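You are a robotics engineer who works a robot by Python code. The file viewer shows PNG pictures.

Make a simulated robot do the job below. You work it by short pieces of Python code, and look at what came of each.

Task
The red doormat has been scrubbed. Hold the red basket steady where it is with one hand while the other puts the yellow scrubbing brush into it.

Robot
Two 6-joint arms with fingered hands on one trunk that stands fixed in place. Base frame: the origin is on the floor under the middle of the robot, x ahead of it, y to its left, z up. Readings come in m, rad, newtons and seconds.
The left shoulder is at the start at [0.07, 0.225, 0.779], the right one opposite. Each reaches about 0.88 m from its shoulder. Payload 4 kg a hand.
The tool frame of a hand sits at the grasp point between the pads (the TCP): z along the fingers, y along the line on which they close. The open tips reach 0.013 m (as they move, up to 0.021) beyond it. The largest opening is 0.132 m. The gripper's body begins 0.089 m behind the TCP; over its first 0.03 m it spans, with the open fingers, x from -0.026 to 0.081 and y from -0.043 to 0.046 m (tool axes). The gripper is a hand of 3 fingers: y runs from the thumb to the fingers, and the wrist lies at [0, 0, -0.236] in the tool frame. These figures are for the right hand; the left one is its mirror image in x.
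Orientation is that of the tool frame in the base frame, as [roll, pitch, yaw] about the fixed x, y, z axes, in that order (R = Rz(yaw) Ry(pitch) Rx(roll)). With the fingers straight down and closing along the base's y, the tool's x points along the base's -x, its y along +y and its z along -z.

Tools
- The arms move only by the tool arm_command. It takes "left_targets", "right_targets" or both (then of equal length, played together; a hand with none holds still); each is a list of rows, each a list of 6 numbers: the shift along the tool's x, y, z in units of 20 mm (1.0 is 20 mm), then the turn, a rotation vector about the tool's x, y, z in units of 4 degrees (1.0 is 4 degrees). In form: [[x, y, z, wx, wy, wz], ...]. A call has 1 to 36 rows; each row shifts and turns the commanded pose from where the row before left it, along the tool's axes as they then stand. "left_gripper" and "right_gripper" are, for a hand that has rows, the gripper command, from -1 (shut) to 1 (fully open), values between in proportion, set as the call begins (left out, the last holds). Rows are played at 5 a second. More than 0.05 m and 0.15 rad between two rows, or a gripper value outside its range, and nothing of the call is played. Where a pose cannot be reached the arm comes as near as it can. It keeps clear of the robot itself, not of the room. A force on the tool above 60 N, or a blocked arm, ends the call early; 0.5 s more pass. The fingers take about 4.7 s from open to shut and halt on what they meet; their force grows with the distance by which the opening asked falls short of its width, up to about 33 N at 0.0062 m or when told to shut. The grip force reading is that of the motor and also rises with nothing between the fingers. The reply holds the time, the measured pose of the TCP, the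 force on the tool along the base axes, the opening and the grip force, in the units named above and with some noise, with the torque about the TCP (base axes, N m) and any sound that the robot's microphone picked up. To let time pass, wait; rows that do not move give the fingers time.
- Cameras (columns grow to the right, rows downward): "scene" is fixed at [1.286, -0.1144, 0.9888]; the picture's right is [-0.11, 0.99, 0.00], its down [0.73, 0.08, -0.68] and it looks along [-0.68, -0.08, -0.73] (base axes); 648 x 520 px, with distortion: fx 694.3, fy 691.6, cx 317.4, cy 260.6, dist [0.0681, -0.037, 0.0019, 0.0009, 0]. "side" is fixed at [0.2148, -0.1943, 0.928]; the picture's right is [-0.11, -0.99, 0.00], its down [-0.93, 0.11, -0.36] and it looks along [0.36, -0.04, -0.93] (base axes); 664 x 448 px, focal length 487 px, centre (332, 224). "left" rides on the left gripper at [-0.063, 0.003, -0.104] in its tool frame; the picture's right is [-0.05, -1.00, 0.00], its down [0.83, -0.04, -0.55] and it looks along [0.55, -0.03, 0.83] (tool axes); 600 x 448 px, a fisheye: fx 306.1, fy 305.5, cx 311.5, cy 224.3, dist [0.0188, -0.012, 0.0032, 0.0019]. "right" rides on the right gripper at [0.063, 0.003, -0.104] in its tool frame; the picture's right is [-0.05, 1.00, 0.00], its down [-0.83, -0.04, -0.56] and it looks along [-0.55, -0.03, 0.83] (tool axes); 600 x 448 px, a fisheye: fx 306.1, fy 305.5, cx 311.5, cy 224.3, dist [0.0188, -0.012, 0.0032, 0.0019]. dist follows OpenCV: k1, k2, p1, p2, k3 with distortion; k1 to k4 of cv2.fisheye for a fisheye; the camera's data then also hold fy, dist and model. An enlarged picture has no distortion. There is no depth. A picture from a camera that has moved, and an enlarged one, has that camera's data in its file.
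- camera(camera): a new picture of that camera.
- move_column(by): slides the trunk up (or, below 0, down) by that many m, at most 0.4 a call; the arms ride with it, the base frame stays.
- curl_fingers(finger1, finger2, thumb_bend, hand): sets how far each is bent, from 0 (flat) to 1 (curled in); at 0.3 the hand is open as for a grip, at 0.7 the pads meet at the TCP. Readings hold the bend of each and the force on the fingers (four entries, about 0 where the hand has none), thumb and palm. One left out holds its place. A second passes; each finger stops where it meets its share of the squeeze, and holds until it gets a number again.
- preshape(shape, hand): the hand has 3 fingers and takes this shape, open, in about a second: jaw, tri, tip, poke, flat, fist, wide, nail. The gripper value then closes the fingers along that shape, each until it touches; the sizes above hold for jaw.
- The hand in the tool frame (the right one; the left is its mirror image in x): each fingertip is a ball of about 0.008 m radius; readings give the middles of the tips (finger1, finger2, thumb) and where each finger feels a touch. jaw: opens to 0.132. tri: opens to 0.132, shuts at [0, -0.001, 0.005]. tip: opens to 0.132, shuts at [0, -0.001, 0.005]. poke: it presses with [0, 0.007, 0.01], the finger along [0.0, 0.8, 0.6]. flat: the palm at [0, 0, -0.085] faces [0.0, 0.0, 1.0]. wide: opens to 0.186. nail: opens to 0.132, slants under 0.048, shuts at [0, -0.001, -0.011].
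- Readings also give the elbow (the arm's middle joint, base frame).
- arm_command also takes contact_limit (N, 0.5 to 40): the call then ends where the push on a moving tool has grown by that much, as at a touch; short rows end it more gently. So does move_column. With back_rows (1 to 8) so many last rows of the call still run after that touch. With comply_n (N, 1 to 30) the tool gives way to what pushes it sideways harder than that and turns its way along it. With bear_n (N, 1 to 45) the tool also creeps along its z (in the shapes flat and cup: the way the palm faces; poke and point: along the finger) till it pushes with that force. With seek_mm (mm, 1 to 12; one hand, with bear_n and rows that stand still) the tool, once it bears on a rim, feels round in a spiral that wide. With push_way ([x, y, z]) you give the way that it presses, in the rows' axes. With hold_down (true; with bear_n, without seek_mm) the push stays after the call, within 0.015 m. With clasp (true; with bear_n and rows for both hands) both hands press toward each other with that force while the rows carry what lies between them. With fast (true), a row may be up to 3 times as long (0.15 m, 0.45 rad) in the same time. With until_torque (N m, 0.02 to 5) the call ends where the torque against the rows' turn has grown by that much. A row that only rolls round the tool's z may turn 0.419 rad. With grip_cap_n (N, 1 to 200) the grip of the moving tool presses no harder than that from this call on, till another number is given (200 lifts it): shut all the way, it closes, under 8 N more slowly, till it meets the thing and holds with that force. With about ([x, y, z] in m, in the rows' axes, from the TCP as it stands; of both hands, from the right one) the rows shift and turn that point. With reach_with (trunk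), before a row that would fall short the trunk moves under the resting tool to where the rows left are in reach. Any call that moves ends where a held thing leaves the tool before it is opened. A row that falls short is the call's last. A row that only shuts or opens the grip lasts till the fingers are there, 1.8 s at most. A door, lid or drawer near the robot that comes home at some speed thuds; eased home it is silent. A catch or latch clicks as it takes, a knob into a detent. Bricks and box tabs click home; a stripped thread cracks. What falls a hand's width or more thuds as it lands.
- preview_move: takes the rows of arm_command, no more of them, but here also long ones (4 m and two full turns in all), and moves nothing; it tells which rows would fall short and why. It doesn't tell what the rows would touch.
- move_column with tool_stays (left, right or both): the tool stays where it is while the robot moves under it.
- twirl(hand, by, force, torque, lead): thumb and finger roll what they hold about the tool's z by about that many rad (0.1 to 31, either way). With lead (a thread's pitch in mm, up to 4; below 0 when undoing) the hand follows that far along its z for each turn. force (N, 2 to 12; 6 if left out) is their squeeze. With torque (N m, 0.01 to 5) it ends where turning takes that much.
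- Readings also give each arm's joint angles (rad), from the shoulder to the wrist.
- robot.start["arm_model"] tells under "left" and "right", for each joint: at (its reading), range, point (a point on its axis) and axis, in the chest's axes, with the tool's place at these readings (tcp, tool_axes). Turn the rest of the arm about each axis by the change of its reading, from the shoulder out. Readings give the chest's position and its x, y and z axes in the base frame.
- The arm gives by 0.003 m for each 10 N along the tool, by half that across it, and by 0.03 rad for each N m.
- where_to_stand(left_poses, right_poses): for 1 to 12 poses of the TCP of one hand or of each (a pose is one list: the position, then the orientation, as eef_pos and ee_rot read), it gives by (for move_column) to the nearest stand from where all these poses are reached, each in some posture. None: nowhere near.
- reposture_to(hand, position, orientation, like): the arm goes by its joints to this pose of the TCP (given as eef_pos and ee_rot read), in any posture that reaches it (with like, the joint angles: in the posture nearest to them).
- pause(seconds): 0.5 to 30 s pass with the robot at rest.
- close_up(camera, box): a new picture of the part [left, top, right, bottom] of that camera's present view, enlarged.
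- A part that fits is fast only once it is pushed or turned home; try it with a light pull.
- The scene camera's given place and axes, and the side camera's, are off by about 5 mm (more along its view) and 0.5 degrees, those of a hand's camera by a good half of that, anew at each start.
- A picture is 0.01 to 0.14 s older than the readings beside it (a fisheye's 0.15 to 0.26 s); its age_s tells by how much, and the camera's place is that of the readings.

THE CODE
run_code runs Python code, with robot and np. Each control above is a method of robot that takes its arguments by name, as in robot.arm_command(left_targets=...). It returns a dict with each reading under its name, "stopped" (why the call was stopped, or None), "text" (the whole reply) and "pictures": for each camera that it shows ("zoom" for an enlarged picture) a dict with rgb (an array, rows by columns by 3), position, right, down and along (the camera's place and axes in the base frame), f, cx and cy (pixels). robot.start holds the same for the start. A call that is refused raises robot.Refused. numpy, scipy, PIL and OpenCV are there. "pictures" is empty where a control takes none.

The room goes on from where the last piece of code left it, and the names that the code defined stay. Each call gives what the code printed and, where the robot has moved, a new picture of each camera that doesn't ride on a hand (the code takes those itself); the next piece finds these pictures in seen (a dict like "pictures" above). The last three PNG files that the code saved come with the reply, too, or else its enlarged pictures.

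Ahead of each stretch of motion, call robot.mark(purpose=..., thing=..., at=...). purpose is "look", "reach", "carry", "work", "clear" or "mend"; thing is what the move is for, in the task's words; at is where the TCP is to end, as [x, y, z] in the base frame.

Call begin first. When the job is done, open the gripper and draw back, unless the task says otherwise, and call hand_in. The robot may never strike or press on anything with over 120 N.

Request:
begin()

```text
The code runs in /workdir/runs/start0.
time: 0.0
left_eef_pos: [0.6262, 0.0004, 0.3654]
left_ee_rot: [3.14, 0.0, -3.139]
left_ft_force: [0.1, 1.0, 0.7]
left_ft_torque: [0.02, 0.0, 0.0]
left_opening: 0.1318
left_gripper_force: 0.0
left_shape: jaw
left_bend: [0.3, 0.3, 0.3]
left_finger forces: [0.1, 0.1, 0.0, 0.0, 0.1, 0.1]
left_fingertips: [[-0.0121, 0.0738, 0.0047], [0.0125, 0.0738, 0.0046], [0.0006, -0.075, 0.004]]
left_joint angles: [1.71, -0.414, 0.0, 0.805, 0.058, -0.878, 1.948]
left_elbow: [0.3663, 0.0946, 0.7915]
right_eef_pos: [0.4197, -0.4356, 0.3606]
right_ee_rot: [-3.141, 0.007, -3.141]
right_ft_force: [0.4, 0.2, 0.1]
right_ft_torque: [-0.01, -0.02, 0.01]
right_opening: 0.1318
right_gripper_force: 0.0
right_shape: jaw
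right_bend: [0.3, 0.3, 0.3]
right_finger forces: [0.0, 0.1, 0.0, 0.0, 0.0, 0.1]
right_fingertips: [[0.0117, 0.0751, 0.0055], [-0.0117, 0.0754, 0.0047], [-0.0001, -0.0746, 0.004]]
right_joint angles: [2.229, 0.918, 0.0, 1.85, -1.314, -0.508, -1.105]
right_elbow: [0.2433, -0.479, 0.8756]
trunk travel left (down, up): [-0.312, 0.528]
chest position: [0.0148, 0.0005, 0.7784]
chest axes: [[0.9998, -0.0003, -0.0192], [0.0003, 1.0, 0.0], [0.0192, -0.0001, 0.9998]]
at 0 s; pictures: scene, side
```

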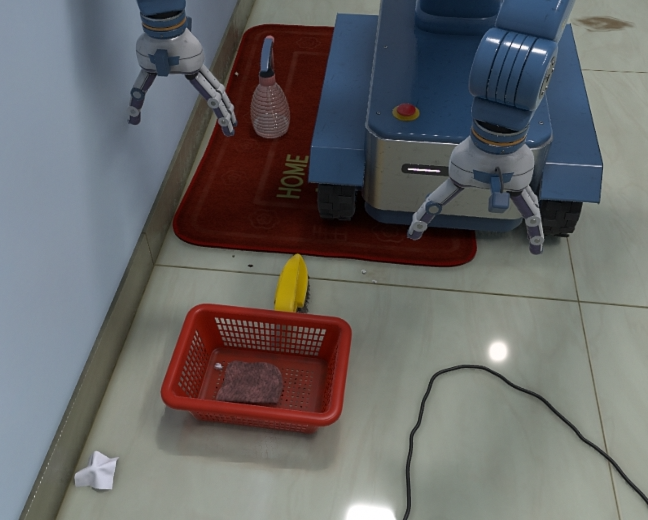

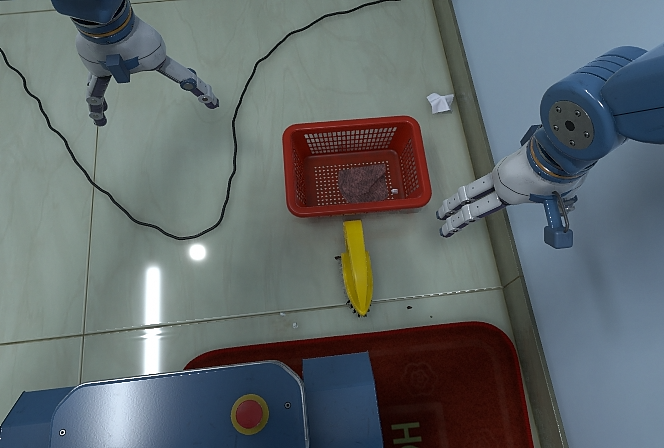

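```python
from PIL import Image
import json
print(robot.start.keys())
for k,v in robot.start['pictures'].items():
    print(k,{a:(b if a!='rgb' else b.shape) for a,b in v.items()})
print(robot.start['arm_model'])
z1=robot.close_up(camera='side',box=[260,100,460,235])
z2=robot.close_up(camera='side',box=[280,205,440,325])
z3=robot.close_up(camera='scene',box=[140,240,380,450])
for n,z in (('a',z1),('b',z2),('c',z3)):
    p=z['pictures']['zoom']; print({a:(b if a!='rgb' else b.shape) for a,b in p.items()})
    Image.fromarray(p['rgb']).save(n+'.png')
```

```text
dict_keys(['stopped', 'text', 'time', 'left_eef_pos', 'left_ee_rot', 'left_ft_force', 'left_ft_torque', 'left_opening', 'left_gripper_force', 'left_shape', 'left_bend', 'left_finger forces', 'left_fingertips', 'left_joint angles', 'left_elbow', 'right_eef_pos', 'right_ee_rot', 'right_ft_force', 'right_ft_torque', 'right_opening', 'right_gripper_force', 'right_shape', 'right_bend', 'right_finger forces', 'right_fingertips', 'right_joint angles', 'right_elbow', 'trunk travel left (down, up)', 'chest position', 'chest axes', 'pictures', 'arm_model'])
scene {'position': array([ 1.286 , -0.1144,  0.9888]), 'right': array([-0.1122,  0.9937,  0.    ]), 'down': array([ 0.7264,  0.082 , -0.6823]), 'along': array([-0.678 , -0.0765, -0.731 ]), 'f': 694.3, 'cx': 317.4, 'cy': 260.6, 'fy': 691.6, 'dist': array([ 0.0681, -0.037 ,  0.0019,  0.0009,  0.    ]), 'model': 'radial', 'age_s': 0.047, 'rgb': (520, 648, 3)}
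right {'position': array([ 0.3556, -0.432 ,  0.4647]), 'right': array([ 5.150e-02,  9.987e-01, -8.000e-04]), 'down': array([ 0.8274, -0.0423,  0.56  ]), 'along': array([ 0.5592, -0.0295, -0.8285]), 'f': 306.1, 'cx': 311.5, 'cy': 224.3, 'fy': 305.5, 'dist': array([ 0.0188, -0.012 ,  0.0032,  0.0019]), 'model': 'fisheye', 'age_s': 0.197, 'rgb': (448, 600, 3)}
left {'position': array([0.6883, 0.0025, 0.4702]), 'right': array([ 0.0548, -0.9985, -0.0036]), 'down': array([-0.831 , -0.0477,  0.5541]), 'along': array([-0.5534, -0.0275, -0.8324]), 'f': 306.1, 'cx': 311.5, 'cy': 224.3, 'fy': 305.5, 'dist': array([ 0.0188, -0.012 ,  0.0032,  0.0019]), 'model': 'fisheye', 'age_s': 0.224, 'rgb': (448, 600, 3)}
side {'position': array([ 0.2148, -0.1943,  0.928 ]), 'right': array([-0.1145, -0.9934,  0.    ]), 'down': array([-0.9267,  0.1068, -0.3602]), 'along': array([ 0.3579, -0.0413, -0.9329]), 'f': 487.0, 'cx': 332.0, 'cy': 224.0, 'age_s': 0.025, 'rgb': (448, 664, 3)}
{'left': {'at': [1.70955, -0.41347, 0.0, 0.80512, 0.0576, -0.8772, 1.94831], 'range': [[-1.15192, 2.96706], [-0.40143, 2.56563], [0.0, 0.0], [0.03491, 2.51327], [-2.86234, 2.86234], [-2.00713, 2.00713], [-3.00197, 3.00197]], 'point': [[0.0551, 0.155, 0.0014], [0.0551, 0.225, 0.0014], [0.1426, 0.1862, 0.0154], [0.3515, 0.0955, 0.0183], [0.443, 0.0585, -0.0203], [0.6027, -0.0016, -0.1524], [0.6049, -0.0014, -0.2074]], 'axis': [[0.0, -1.0, 0.0], [-0.1573, 0.0, 0.9876], [0.0, 0.0, 0.0], [0.3967, 0.9158, 0.0631], [-0.7401, 0.2784, 0.6121], [-0.3648, -0.9309, -0.0177], [-0.0388, -0.0038, 0.9992]], 'slides': [False, False, False, False, False, False, False], 'tcp': [0.6119, -0.0007, -0.3886], 'tool_axes': [[-0.9992, -0.0037, -0.0388], [-0.0039, 1.0, 0.0036], [0.0388, 0.0038, -0.9992]]}, 'right': {'at': [2.22844, 0.91769, 0.0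, 1.84953, -1.31336, -0.50737, -1.10514], 'range': [[-1.15192, 2.96706], [-0.40143, 2.56563], [0.0, 0.0], [0.03491, 2.51327], [-2.86234, 2.86234], [-2.00713, 2.00713], [-3.00197, 3.00197]], 'point': [[0.0551, -0.155, 0.0014], [0.0551, -0.225, 0.0014], [0.1009, -0.3018, 0.0383], [0.2267, -0.4811, 0.1008], [0.2934, -0.4818, 0.0186], [0.3953, -0.4347, -0.1658], [0.3977, -0.4347, -0.2207]], 'axis': [[0.0, -1.0, 0.0], [0.6263, 0.0, -0.7795], [0.0, 0.0, 0.0], [0.6191, 0.6077, 0.4974], [0.4718, 0.2185, -0.8542], [0.4495, -0.8931, 0.0199], [0.0439, -0.0001, -0.999]], 'slides': [False, False, False, False, False, False, False], 'tcp': [0.4056, -0.4347, -0.4019], 'tool_axes': [[-0.999, -0.001, -0.0439], [-0.001, 1.0, -0.0002], [0.0439, -0.0001, -0.999]]}}
{'position': array([ 0.2148, -0.1943,  0.928 ]), 'right': array([-0.1145, -0.9934,  0.    ]), 'down': array([-0.9267,  0.1068, -0.3602]), 'along': array([ 0.3579, -0.0413, -0.9329]), 'f': 1616.2, 'cx': 239.1, 'cy': 411.5, 'age_s': 0.025, 'rgb': (448, 664, 3)}
{'position': array([ 0.2148, -0.1943,  0.928 ]), 'right': array([-0.1145, -0.9934,  0.    ]), 'down': array([-0.9267,  0.1068, -0.3602]), 'along': array([ 0.3579, -0.0413, -0.9329]), 'f': 1818.2, 'cx': 227.5, 'cy': 70.9, 'age_s': 0.025, 'rgb': (448, 664, 3)}
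{'position': array([ 1.286 , -0.1144,  0.9888]), 'right': array([-0.1122,  0.9937,  0.    ]), 'down': array([ 0.7264,  0.082 , -0.6823]), 'along': array([-0.678 , -0.0765, -0.731 ]), 'f': 1722.1, 'cx': 465.5, 'cy': 51.2, 'age_s': 0.047, 'rgb': (520, 648, 3)}
at 0 s; pictures: a.png, b.png, c.png
```

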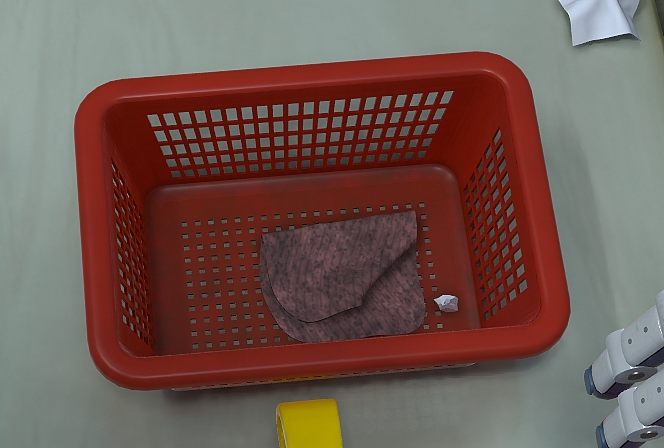

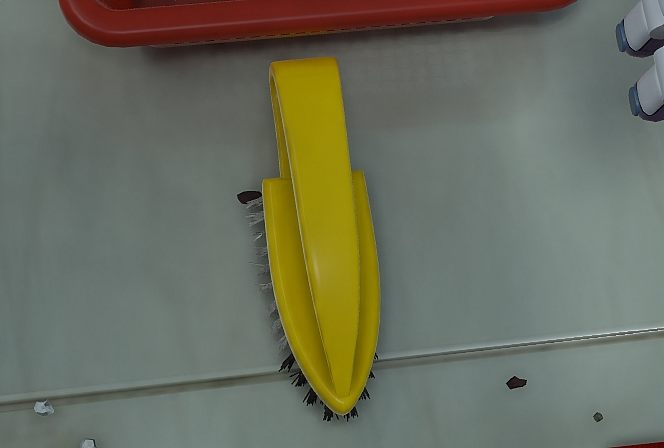

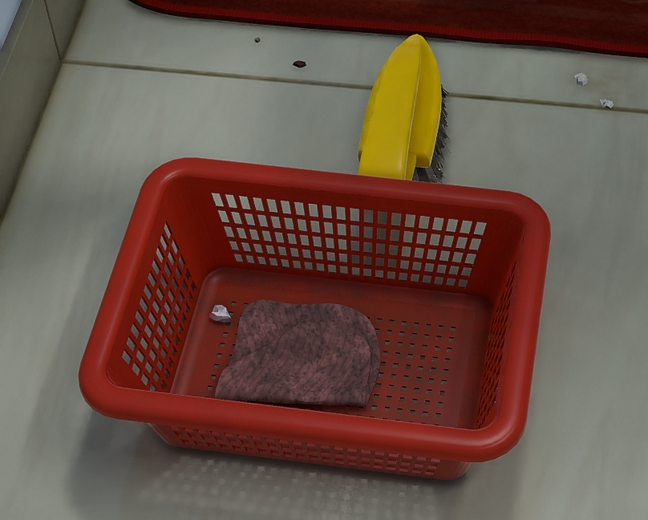

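```python
import cv2
from scipy.spatial.transform import Rotation as Rot
def ray(p,u,v):
    fx=p['f'];fy=p.get('fy',fx)
    K=np.array([[fx,0,p['cx']],[0,fy,p['cy']],[0,0,1.]])
    pt=np.array([[[u,v]]],float)
    m=p.get('model')
    if m=='fisheye': x,y=cv2.fisheye.undistortPoints(pt,K,np.array(p['dist'],float))[0,0]
    elif m=='radial': x,y=cv2.undistortPoints(pt,K,np.array(p['dist'],float))[0,0]
    else: x,y=(u-p['cx'])/fx,(v-p['cy'])/fy
    d=x*np.array(p['right'])+y*np.array(p['down'])+np.array(p['along'])
    return np.array(p['position']),d/np.linalg.norm(d)
def onz(p,u,v,z):
    o,d=ray(p,u,v); return o+d*(z-o[2])/d[2]
def tri(*obs):
    A=np.zeros((3,3));b=np.zeros(3);rs=[]
    for p,u,v in obs:
        o,d=ray(p,u,v);M=np.eye(3)-np.outer(d,d);A+=M;b+=M@o;rs.append((o,M))
    X=np.linalg.solve(A,b)
    return X.round(4),[round(float(np.linalg.norm(M@(X-o))),4) for o,M in rs]
def proj(p,X):
    X=np.atleast_2d(np.array(X,float))-np.array(p['position'])
    c=np.stack([X@np.array(p['right']),X@np.array(p['down']),X@np.array(p['along'])],1)
    fx=p['f'];fy=p.get('fy',fx)
    K=np.array([[fx,0,p['cx']],[0,fy,p['cy']],[0,0,1.]])
    m=p.get('model')
    if m=='fisheye': return cv2.fisheye.projectPoints(c[None],np.zeros(3),np.zeros(3),K,np.array(p['dist'],float))[0][0]
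    return cv2.projectPoints(c,np.zeros(3),np.zeros(3),K,np.array(p['dist'],float) if m else None)[0][:,0]
A,B,C=[z['pictures']['zoom'] for z in (z1,z2,z3)]
S=robot.start['pictures']['scene'];D=robot.start['pictures']['side']
# rim corners (outer, on diagonal)
for n,a,c in (('near-left',(100,373),(541,205)),('near-right',(560,341),(159,166)),('far-right',(512,62),(87,402)),('far-left',(85,94),(511,452))):
    print(n,tri((A,*a),(C,*c)))
print('paper',tri((A,447,303),(C,221,314)))
print('brush tip',tri((B,343,414),(C,417,35)))
print('debris',tri((B,516,383),(C,299,64)),tri((B,598,417),(C,257,40)),tri((B,43,408),(C,606,104)))
for c in ('left','right'):
    Image.fromarray(robot.start['pictures'][c]['rgb']).resize((1200,896),Image.LANCZOS).save(c+'.png')
```

```text
near-left (array([ 0.5739, -0.1499,  0.0757]), [0.006, 0.006])
near-right (array([ 0.5646, -0.4144,  0.0713]), [0.0068, 0.0068])
far-right (array([ 0.7523, -0.4172,  0.0721]), [0.0092, 0.0092])
far-left (array([ 0.7601, -0.1543,  0.0738]), [0.0079, 0.0079])
paper (array([ 0.6296, -0.3668, -0.0045]), [0.0082, 0.0082])
brush tip (array([ 0.3738, -0.263 ,  0.0195]), [0.0077, 0.0077])
debris (array([ 0.3849, -0.3567, -0.0124]), [0.0082, 0.0082]) (array([ 0.3626, -0.3952, -0.0123]), [0.0086, 0.0086]) (array([ 0.4006, -0.1123, -0.0135]), [0.0073, 0.0073])
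at 0 s; pictures: left.png, right.png
```

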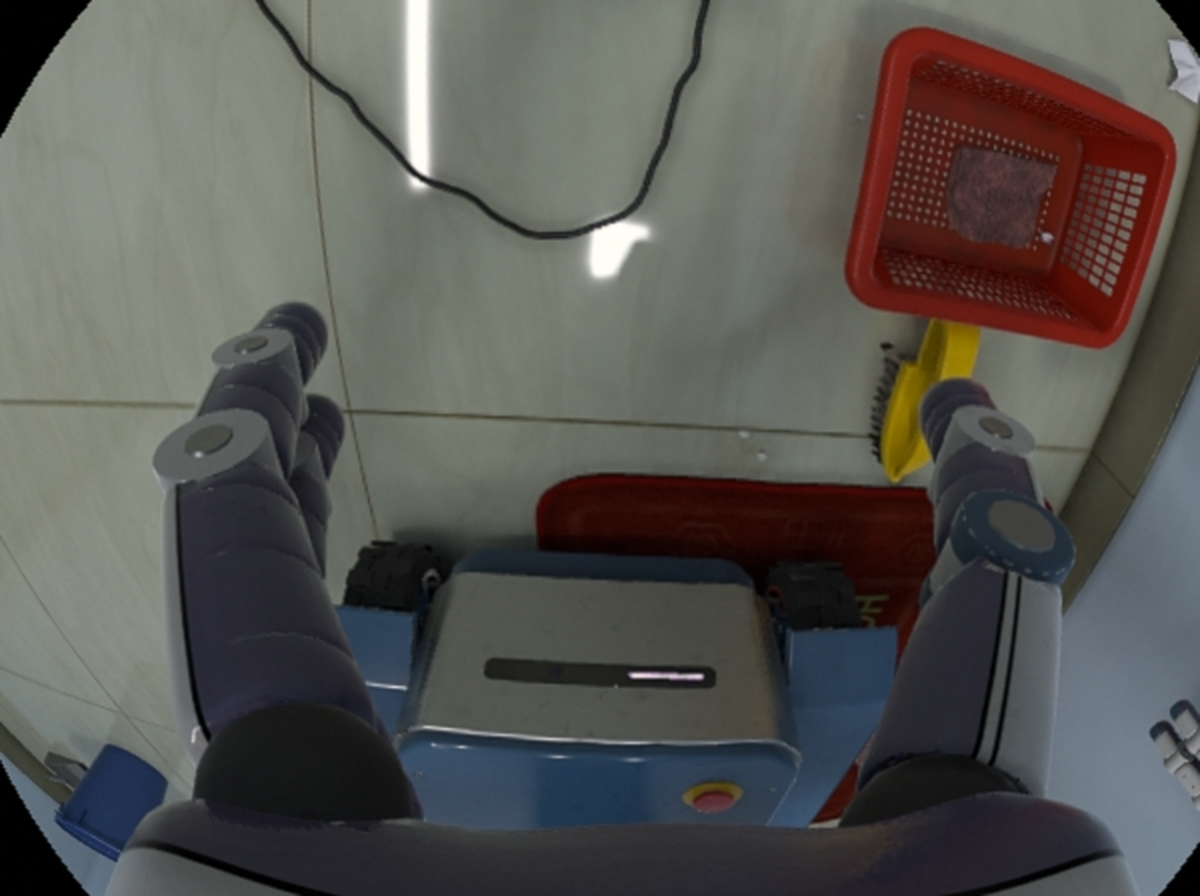

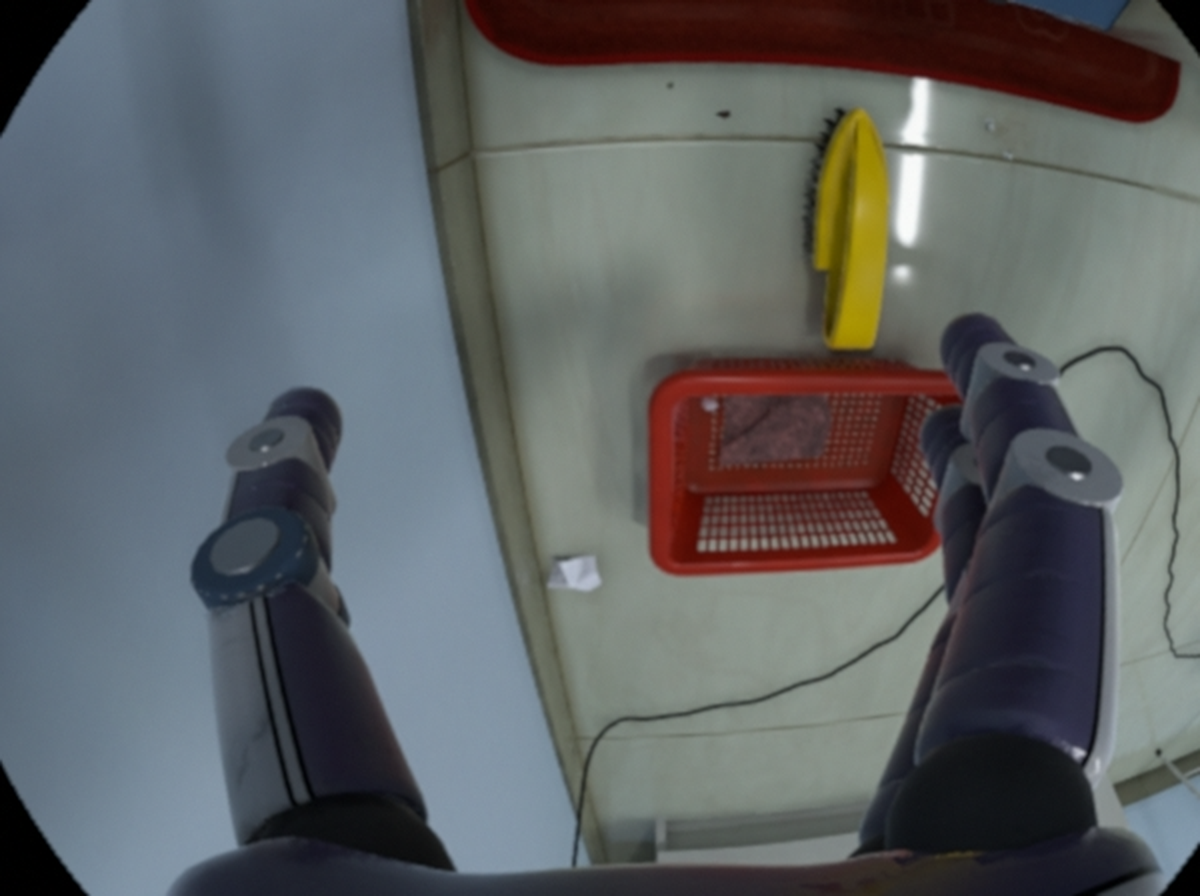

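```python
def zoom(cam,box,name,scale=2):
    p=robot.close_up(camera=cam,box=box)['pictures']['zoom']
    im=Image.fromarray(p['rgb']); im=im.resize((im.width*scale,im.height*scale),Image.BICUBIC); im.save(name+'.png')
    q=dict(p); q['f']=p['f']*scale; q['cx']=(p['cx']+.5)*scale-.5; q['cy']=(p['cy']+.5)*scale-.5; q['rgb']=np.array(im);q['cam']=cam
    print(name,{a:b for a,b in p.items() if a!='rgb'})
    return q
L1=zoom('left',[400,0,600,180],'a')
L2=zoom('left',[360,150,510,255],'b')
R1=zoom('right',[310,30,520,195],'c')
```

```text
a {'position': array([0.6883, 0.0025, 0.4702]), 'right': array([ 0.0548, -0.9985, -0.0036]), 'down': array([-0.831 , -0.0477,  0.5541]), 'along': array([-0.5534, -0.0275, -0.8324]), 'f': 300.8, 'cx': -45.4, 'cy': 645.0, 'age_s': 0.224}
b {'position': array([0.6883, 0.0025, 0.4702]), 'right': array([ 0.0548, -0.9985, -0.0036]), 'down': array([-0.831 , -0.0477,  0.5541]), 'along': array([-0.5534, -0.0275, -0.8324]), 'f': 984.6, 'cx': -157.7, 'cy': 384.2, 'age_s': 0.224}
c {'position': array([ 0.3556, -0.432 ,  0.4647]), 'right': array([ 5.150e-02,  9.987e-01, -8.000e-04]), 'down': array([ 0.8274, -0.0423,  0.56  ]), 'along': array([ 0.5592, -0.0295, -0.8285]), 'f': 618.3, 'cx': 3.4, 'cy': 607.9, 'age_s': 0.197}
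at 0 s; pictures: a.png, b.png, c.png
```

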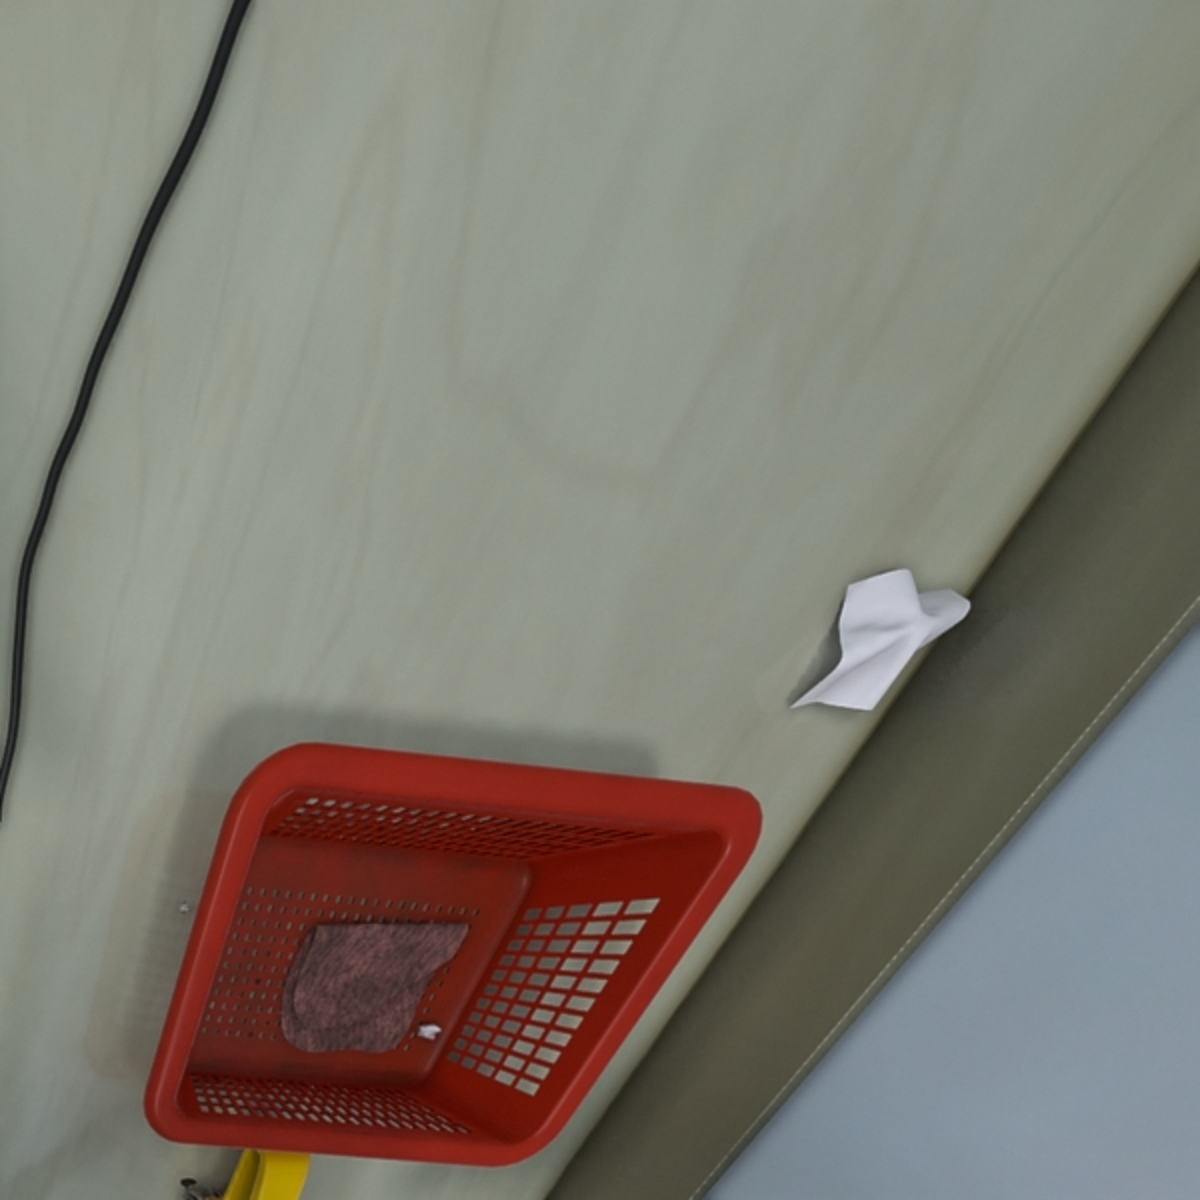

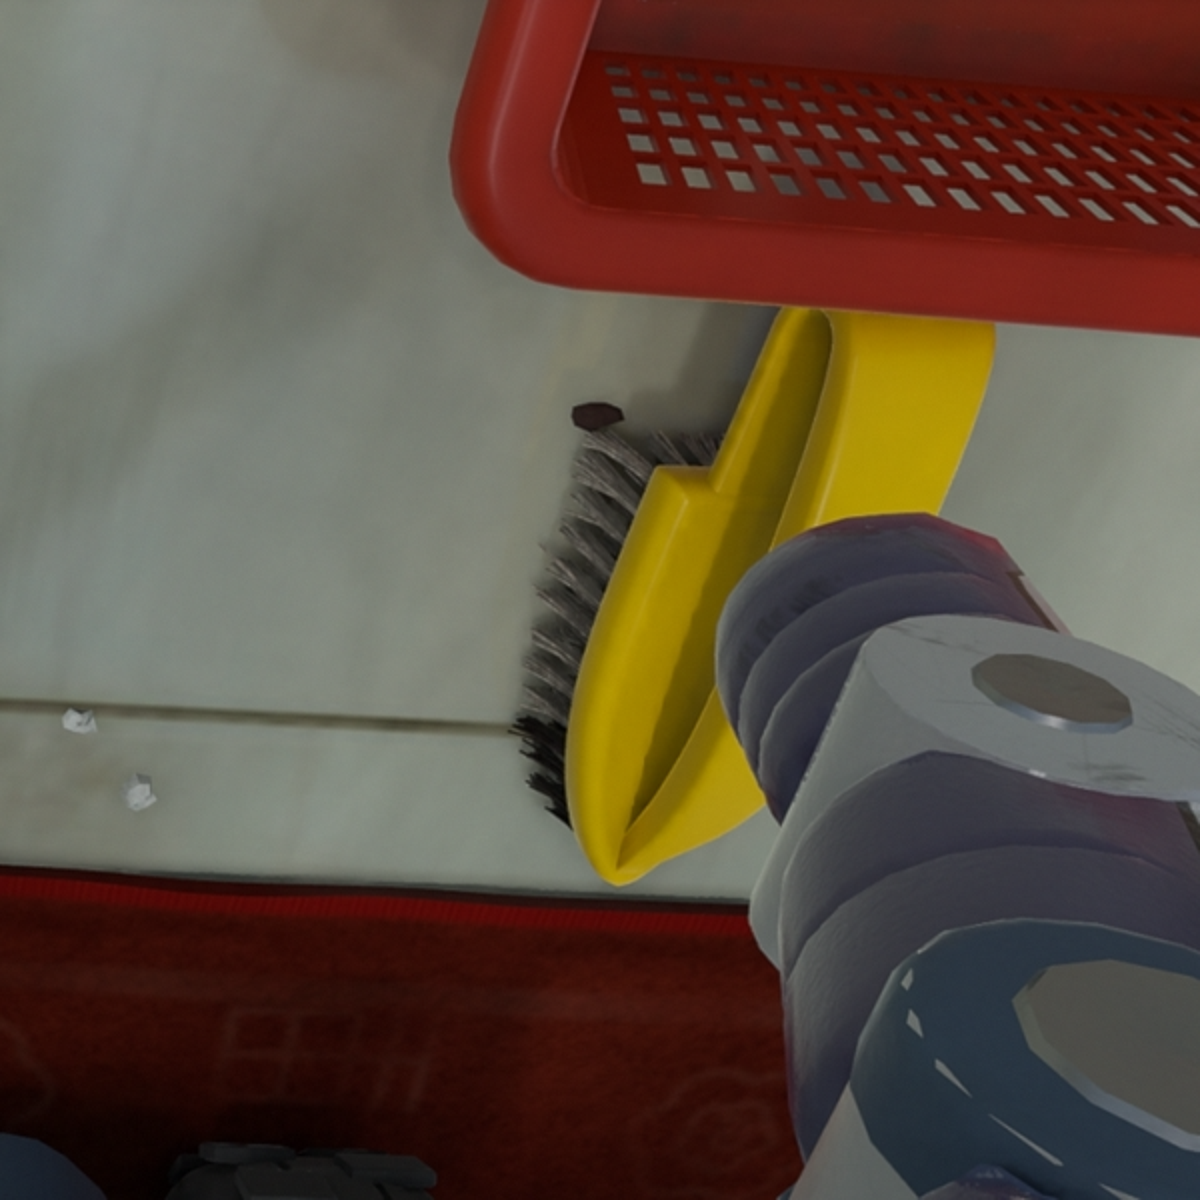

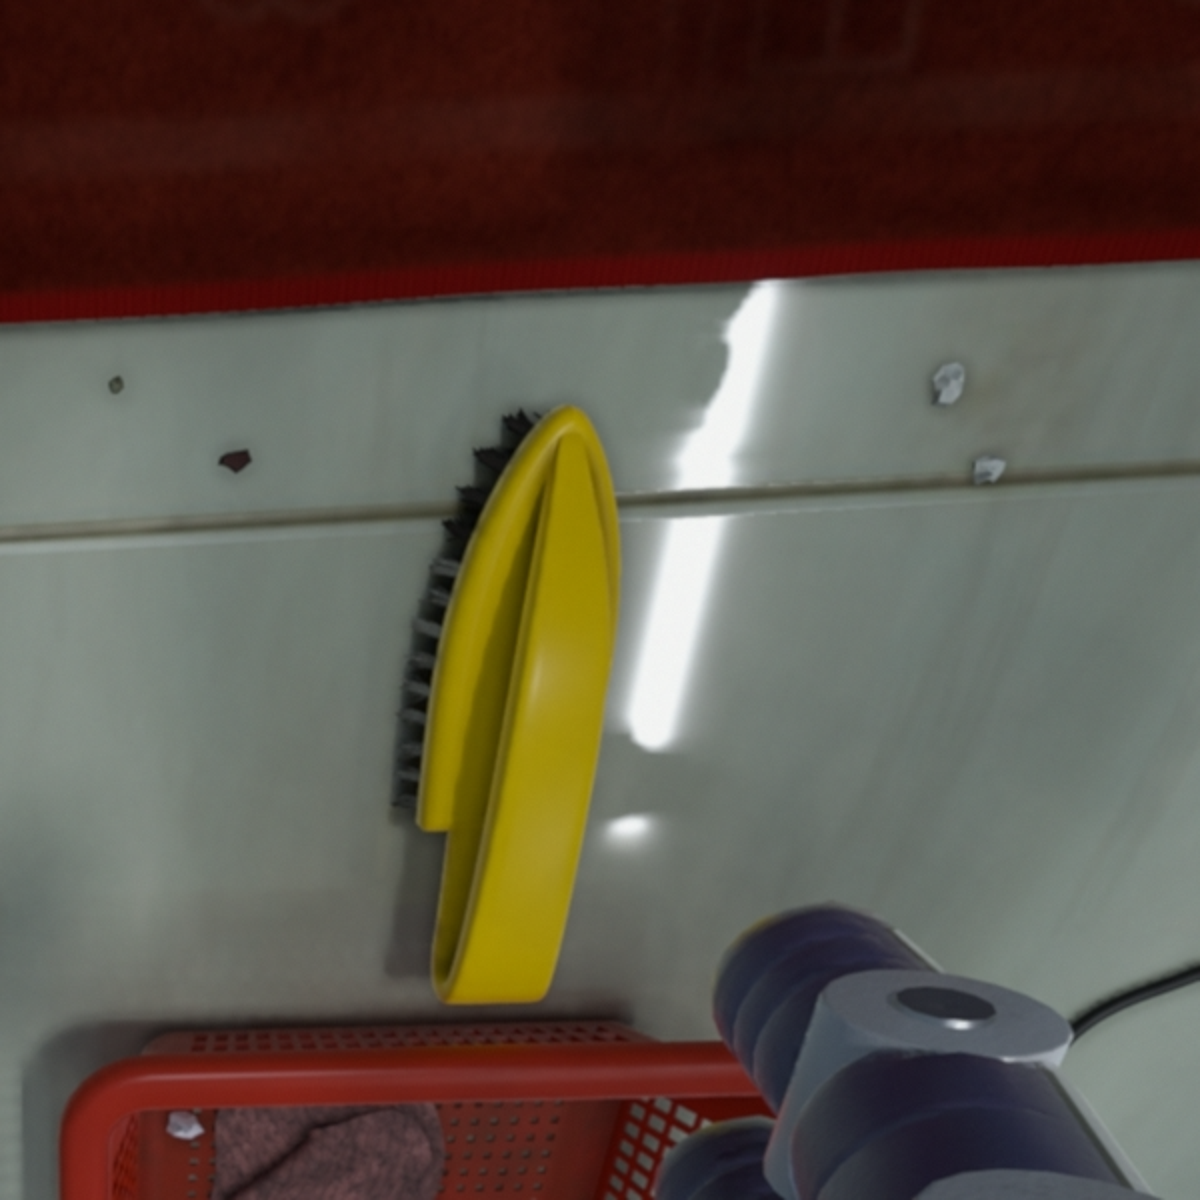

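```python
R2=zoom('right',[265,160,490,305],'a')
D1=zoom('side',[270,200,450,335],'b')
D2=zoom('side',[270,85,470,230],'c')
```

```text
a {'position': array([ 0.3556, -0.432 ,  0.4647]), 'right': array([ 5.150e-02,  9.987e-01, -8.000e-04]), 'down': array([ 0.8274, -0.0423,  0.56  ]), 'along': array([ 0.5592, -0.0295, -0.8285]), 'f': 723.2, 'cx': 112.9, 'cy': 276.6, 'age_s': 0.197}
b {'position': array([ 0.2148, -0.1943,  0.928 ]), 'right': array([-0.1145, -0.9934,  0.    ]), 'down': array([-0.9267,  0.1068, -0.3602]), 'along': array([ 0.3579, -0.0413, -0.9329]), 'f': 1616.2, 'cx': 239.1, 'cy': 79.6, 'age_s': 0.025}
c {'position': array([ 0.2148, -0.1943,  0.928 ]), 'right': array([-0.1145, -0.9934,  0.    ]), 'down': array([-0.9267,  0.1068, -0.3602]), 'along': array([ 0.3579, -0.0413, -0.9329]), 'f': 1504.7, 'cx': 214.6, 'cy': 429.5, 'age_s': 0.025}
at 0 s; pictures: a.png, b.png, c.png
```

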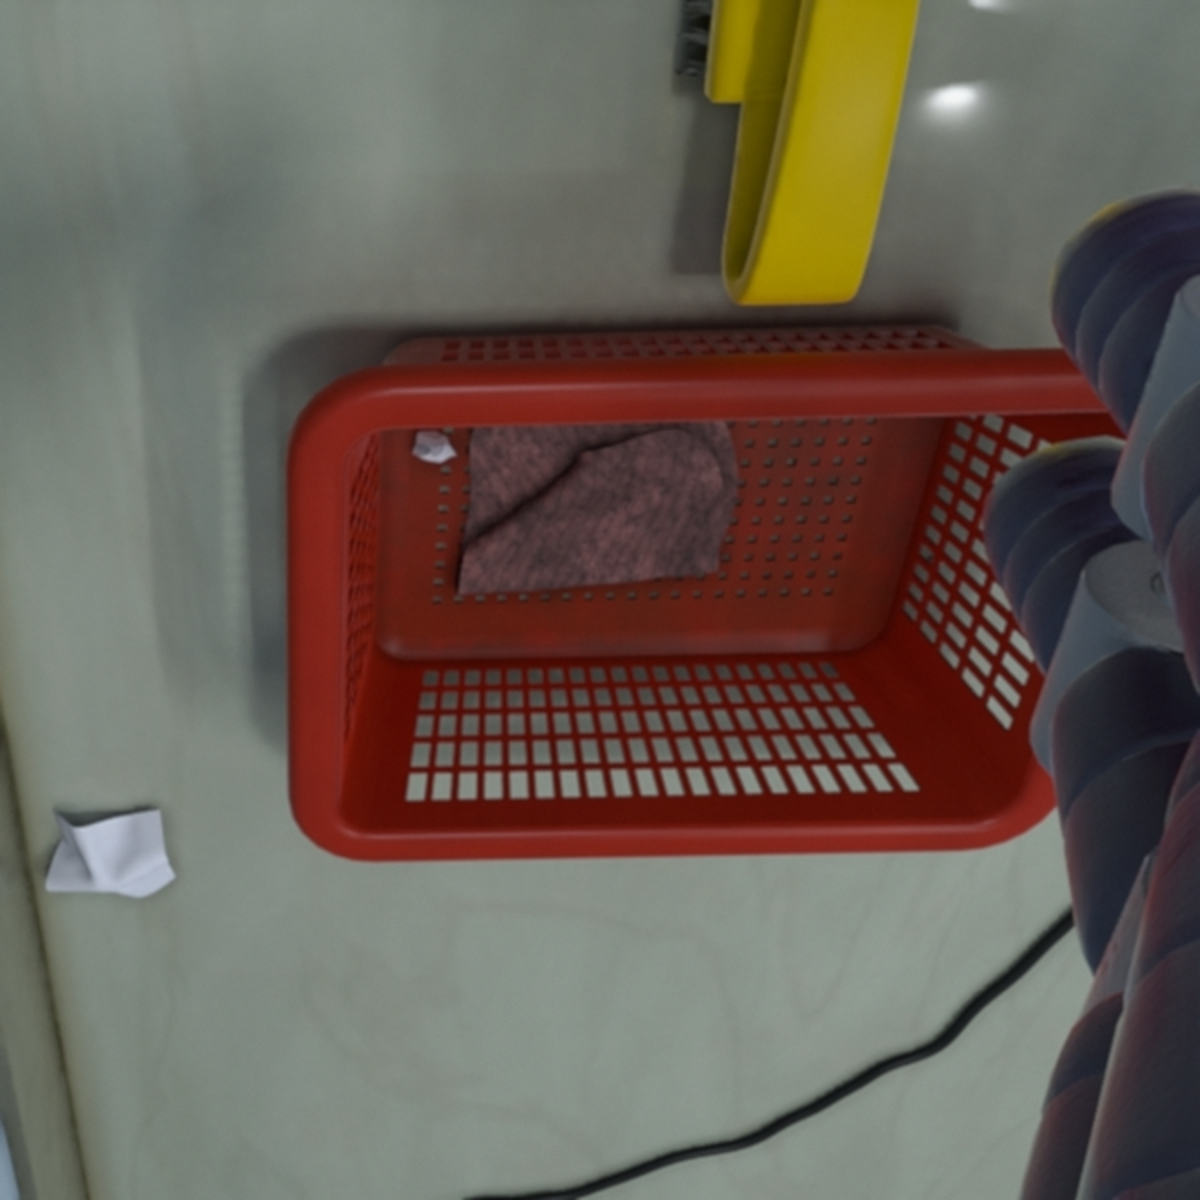

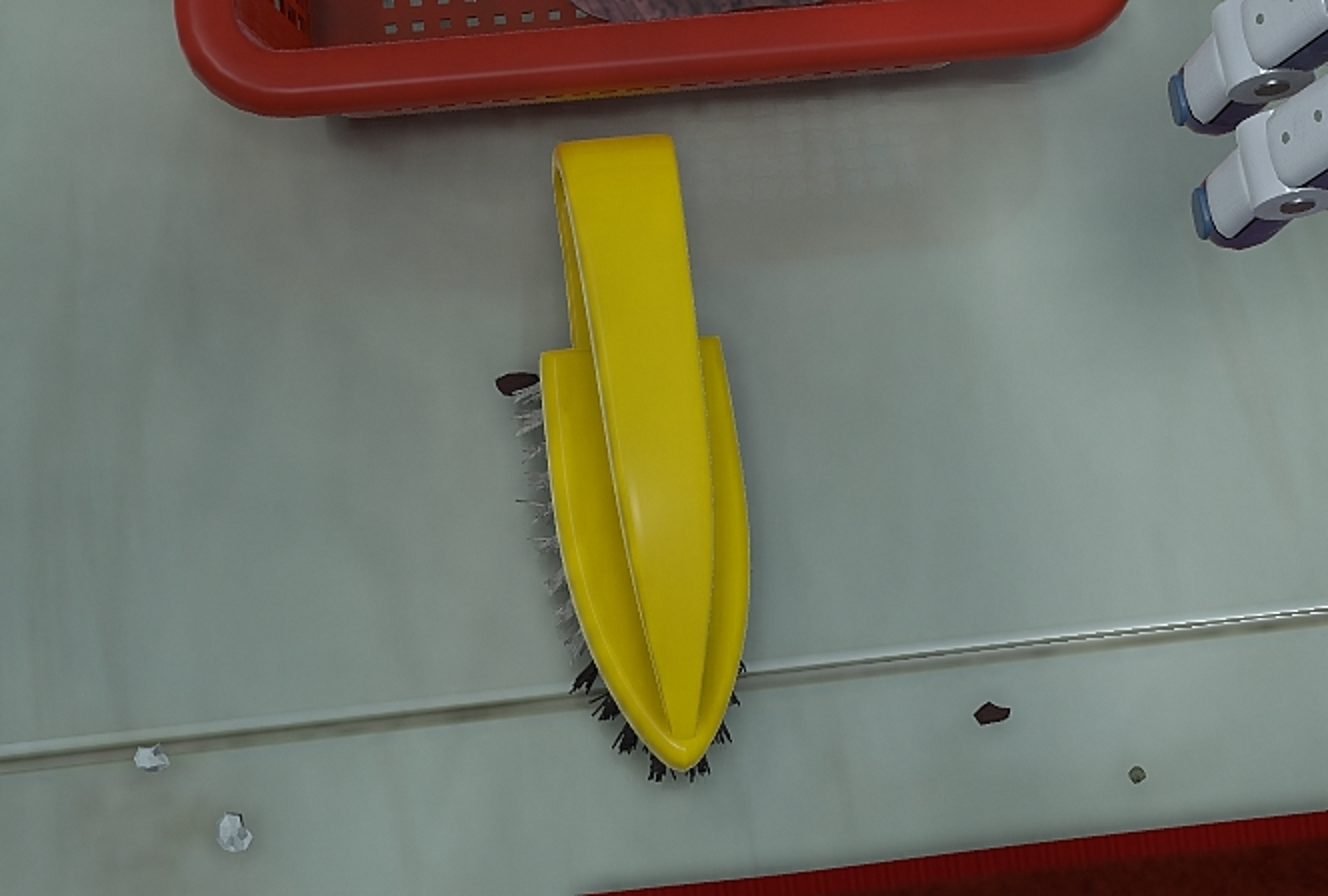

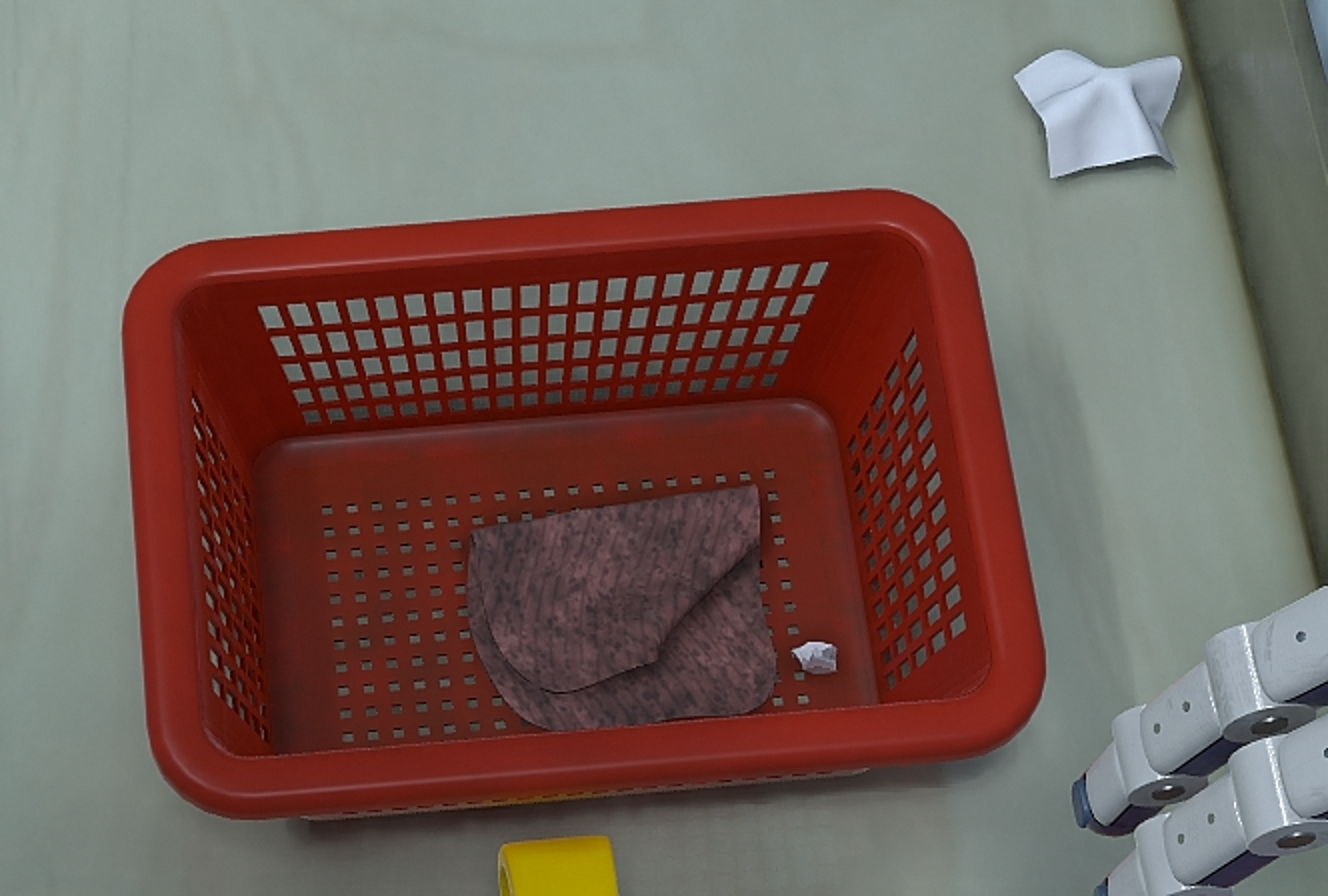

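```python
from scipy.optimize import least_squares
A['cam']='side';B['cam']='side';C['cam']='scene';S['cam']='scene';D['cam']='side'
L0=dict(robot.start['pictures']['left'],cam='left');R0=dict(robot.start['pictures']['right'],cam='right')
pts={
'w1':([(D1,151,757),(L2,80,720),(R1,988,469),(C,606,104)],0.003),
'w2':([(D1,234,832),(L2,139,793),(R1,948,384),(C,581,79)],0.003),
'd1':([(D1,991,713),(R1,235,460),(C,299,64)],0.001),
'd2':([(D1,1136,774),(R1,116,384),(C,257,40)],0.001),
'd3':([(D1,518,383),(L2,597,415)],0.001),
'paper':([(D2,816,657),(L1,429,1031),(R2,433,447),(C,221,314)],None),
'tissue1':([(D2,1051,178),(L1,790,708),(R2,160,809),(S,118,458)],None),
'cloth':([(D2,757,485),(L1,470,924),(R2,459,594),(C,215,398)],None),
'farholeL':([(D2,258,306),(R2,918,791)],None),
'farholeR':([(D2,829,262),(R2,406,801)],None),
'nearholeL':([(L2,642,184),(C,487,223)],None),
'rholeF':([(D2,915,332),(L1,659,898)],None),
'rholeN':([(D2,965,629),(L1,532,1095),(C,166,223)],None),
'tip':([(D1,684,770),(L2,619,884),(R1,570,405),(C,417,35)],None),
'htip':([(D1,683,738),(R1,572,434)],None),
'backL':([(D1,542,352),(L2,662,467)],None),
'backLin':([(D1,573,349),(L2,712,467)],None),
'backR':([(D1,719,337),(R1,422,830)],None),
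'loopL':([(D1,560,143),(R1,543,1000)],None),
'loopR':([(D1,670,135),(R1,447,1003)],None),
'cross':([(D,83,334),(S,579,301),(L0,173,205)],0.0),
'wallj':([(D,502,287),(S,155,264),(R0,236,76)],0.0),
}
cams=['scene','side','left','right']
def fix(p,x):
    i=cams.index(p['cam']);c=x[6*i:6*i+6];q=dict(p);Rm=Rot.from_rotvec(c[3:]).as_matrix()
    q['position']=np.array(p['position'])+c[:3]
    for k in('right','down','along'):q[k]=Rm@np.array(p[k])
    return q
names=list(pts)
x0=np.concatenate([np.zeros(24)]+[tri(*pts[n][0])[0] for n in names])
def res(x):
    r=[]
    for i,c in enumerate(cams):
        s=1 if i<2 else .6
        r+=list(x[6*i:6*i+3]/(.005*s))+list(x[6*i+3:6*i+6]/(.008*s))
    for j,n in enumerate(names):
        X=x[24+3*j:27+3*j]
        for p,u,v in pts[n][0]:
            o,d=ray(fix(p,x),u,v); r+=list(np.cross(d,X-o)/.001)
        if pts[n][1] is not None:r.append((X[2]-pts[n][1])/.001)
    return np.array(r)
sol=least_squares(res,x0);xs=sol.x;print(sol.cost);print(xs[:24].reshape(4,6).round(4))
F=lambda p:fix(p,xs)
for j,n in enumerate(names):print(n,tri(*[(F(p),u,v) for p,u,v in pts[n][0]]))
```

```text
15.169241194731102
[[-0.0049 -0.0051 -0.0002 -0.007   0.0058  0.0044]
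 [ 0.0017 -0.001  -0.0006  0.0015  0.0027 -0.0014]
 [-0.      0.0035  0.002  -0.0011  0.001   0.0022]
 [ 0.0012 -0.0013  0.0001 -0.0005 -0.001  -0.0031]]
w1 (array([ 0.3978, -0.121 ,  0.0014]), [0.0002, 0.0002, 0.0001, 0.0001])
w2 (array([ 0.3739, -0.1423,  0.0013]), [0.0004, 0.0002, 0.0002, 0.0004])
d1 (array([ 0.3823, -0.3624,  0.001 ]), [0.0003, 0.0002, 0.0004])
d2 (array([ 0.3601, -0.4004,  0.0009]), [0.0001, 0.0003, 0.0004])
d3 (array([ 0.4967, -0.2387,  0.    ]), [0.0001, 0.0001])
paper (array([ 0.6243, -0.3725,  0.0056]), [0.0003, 0.0002, 0.0004, 0.0005])
tissue1 (array([ 0.803 , -0.4882,  0.0024]), [0.0004, 0.0008, 0.0008, 0.0011])
cloth (array([ 0.6903, -0.362 ,  0.0072]), [0.0008, 0.0006, 0.0007, 0.0008])
farholeL (array([ 0.7417, -0.1991,  0.0716]), [0.0003, 0.0003])
farholeR (array([ 0.7362, -0.3876,  0.0721]), [0.0004, 0.0004])
nearholeL (array([ 0.5766, -0.1938,  0.0728]), [0.0004, 0.0004])
rholeF (array([ 0.7079, -0.4115,  0.0694]), [0.0, 0.0])
rholeN (array([ 0.5994, -0.4079,  0.0709]), [0.0004, 0.0003, 0.0002])
tip (array([ 0.3718, -0.2703,  0.0332]), [0.0013, 0.0014, 0.0003, 0.0004])
htip (array([ 0.379 , -0.2699,  0.0374]), [0.0002, 0.0002])
backL (array([ 0.4961, -0.2448,  0.0286]), [0.0009, 0.0009])
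backLin (array([ 0.4966, -0.255 ,  0.0296]), [0.0006, 0.0006])
backR (array([ 0.4942, -0.2969,  0.033 ]), [0.0003, 0.0003])
loopL (array([ 0.5471, -0.2564,  0.0636]), [0.0003, 0.0003])
loopR (array([ 0.5477, -0.2885,  0.0601]), [0.0001, 0.0001])
cross (array([0.4036, 0.2535, 0.0024]), [0.0001, 0.0003, 0.0004])
wallj (array([ 0.3992, -0.5475,  0.0025]), [0.001, 0.0003, 0.0011])
at 0 s; pictures: none, as the robot has not moved
```

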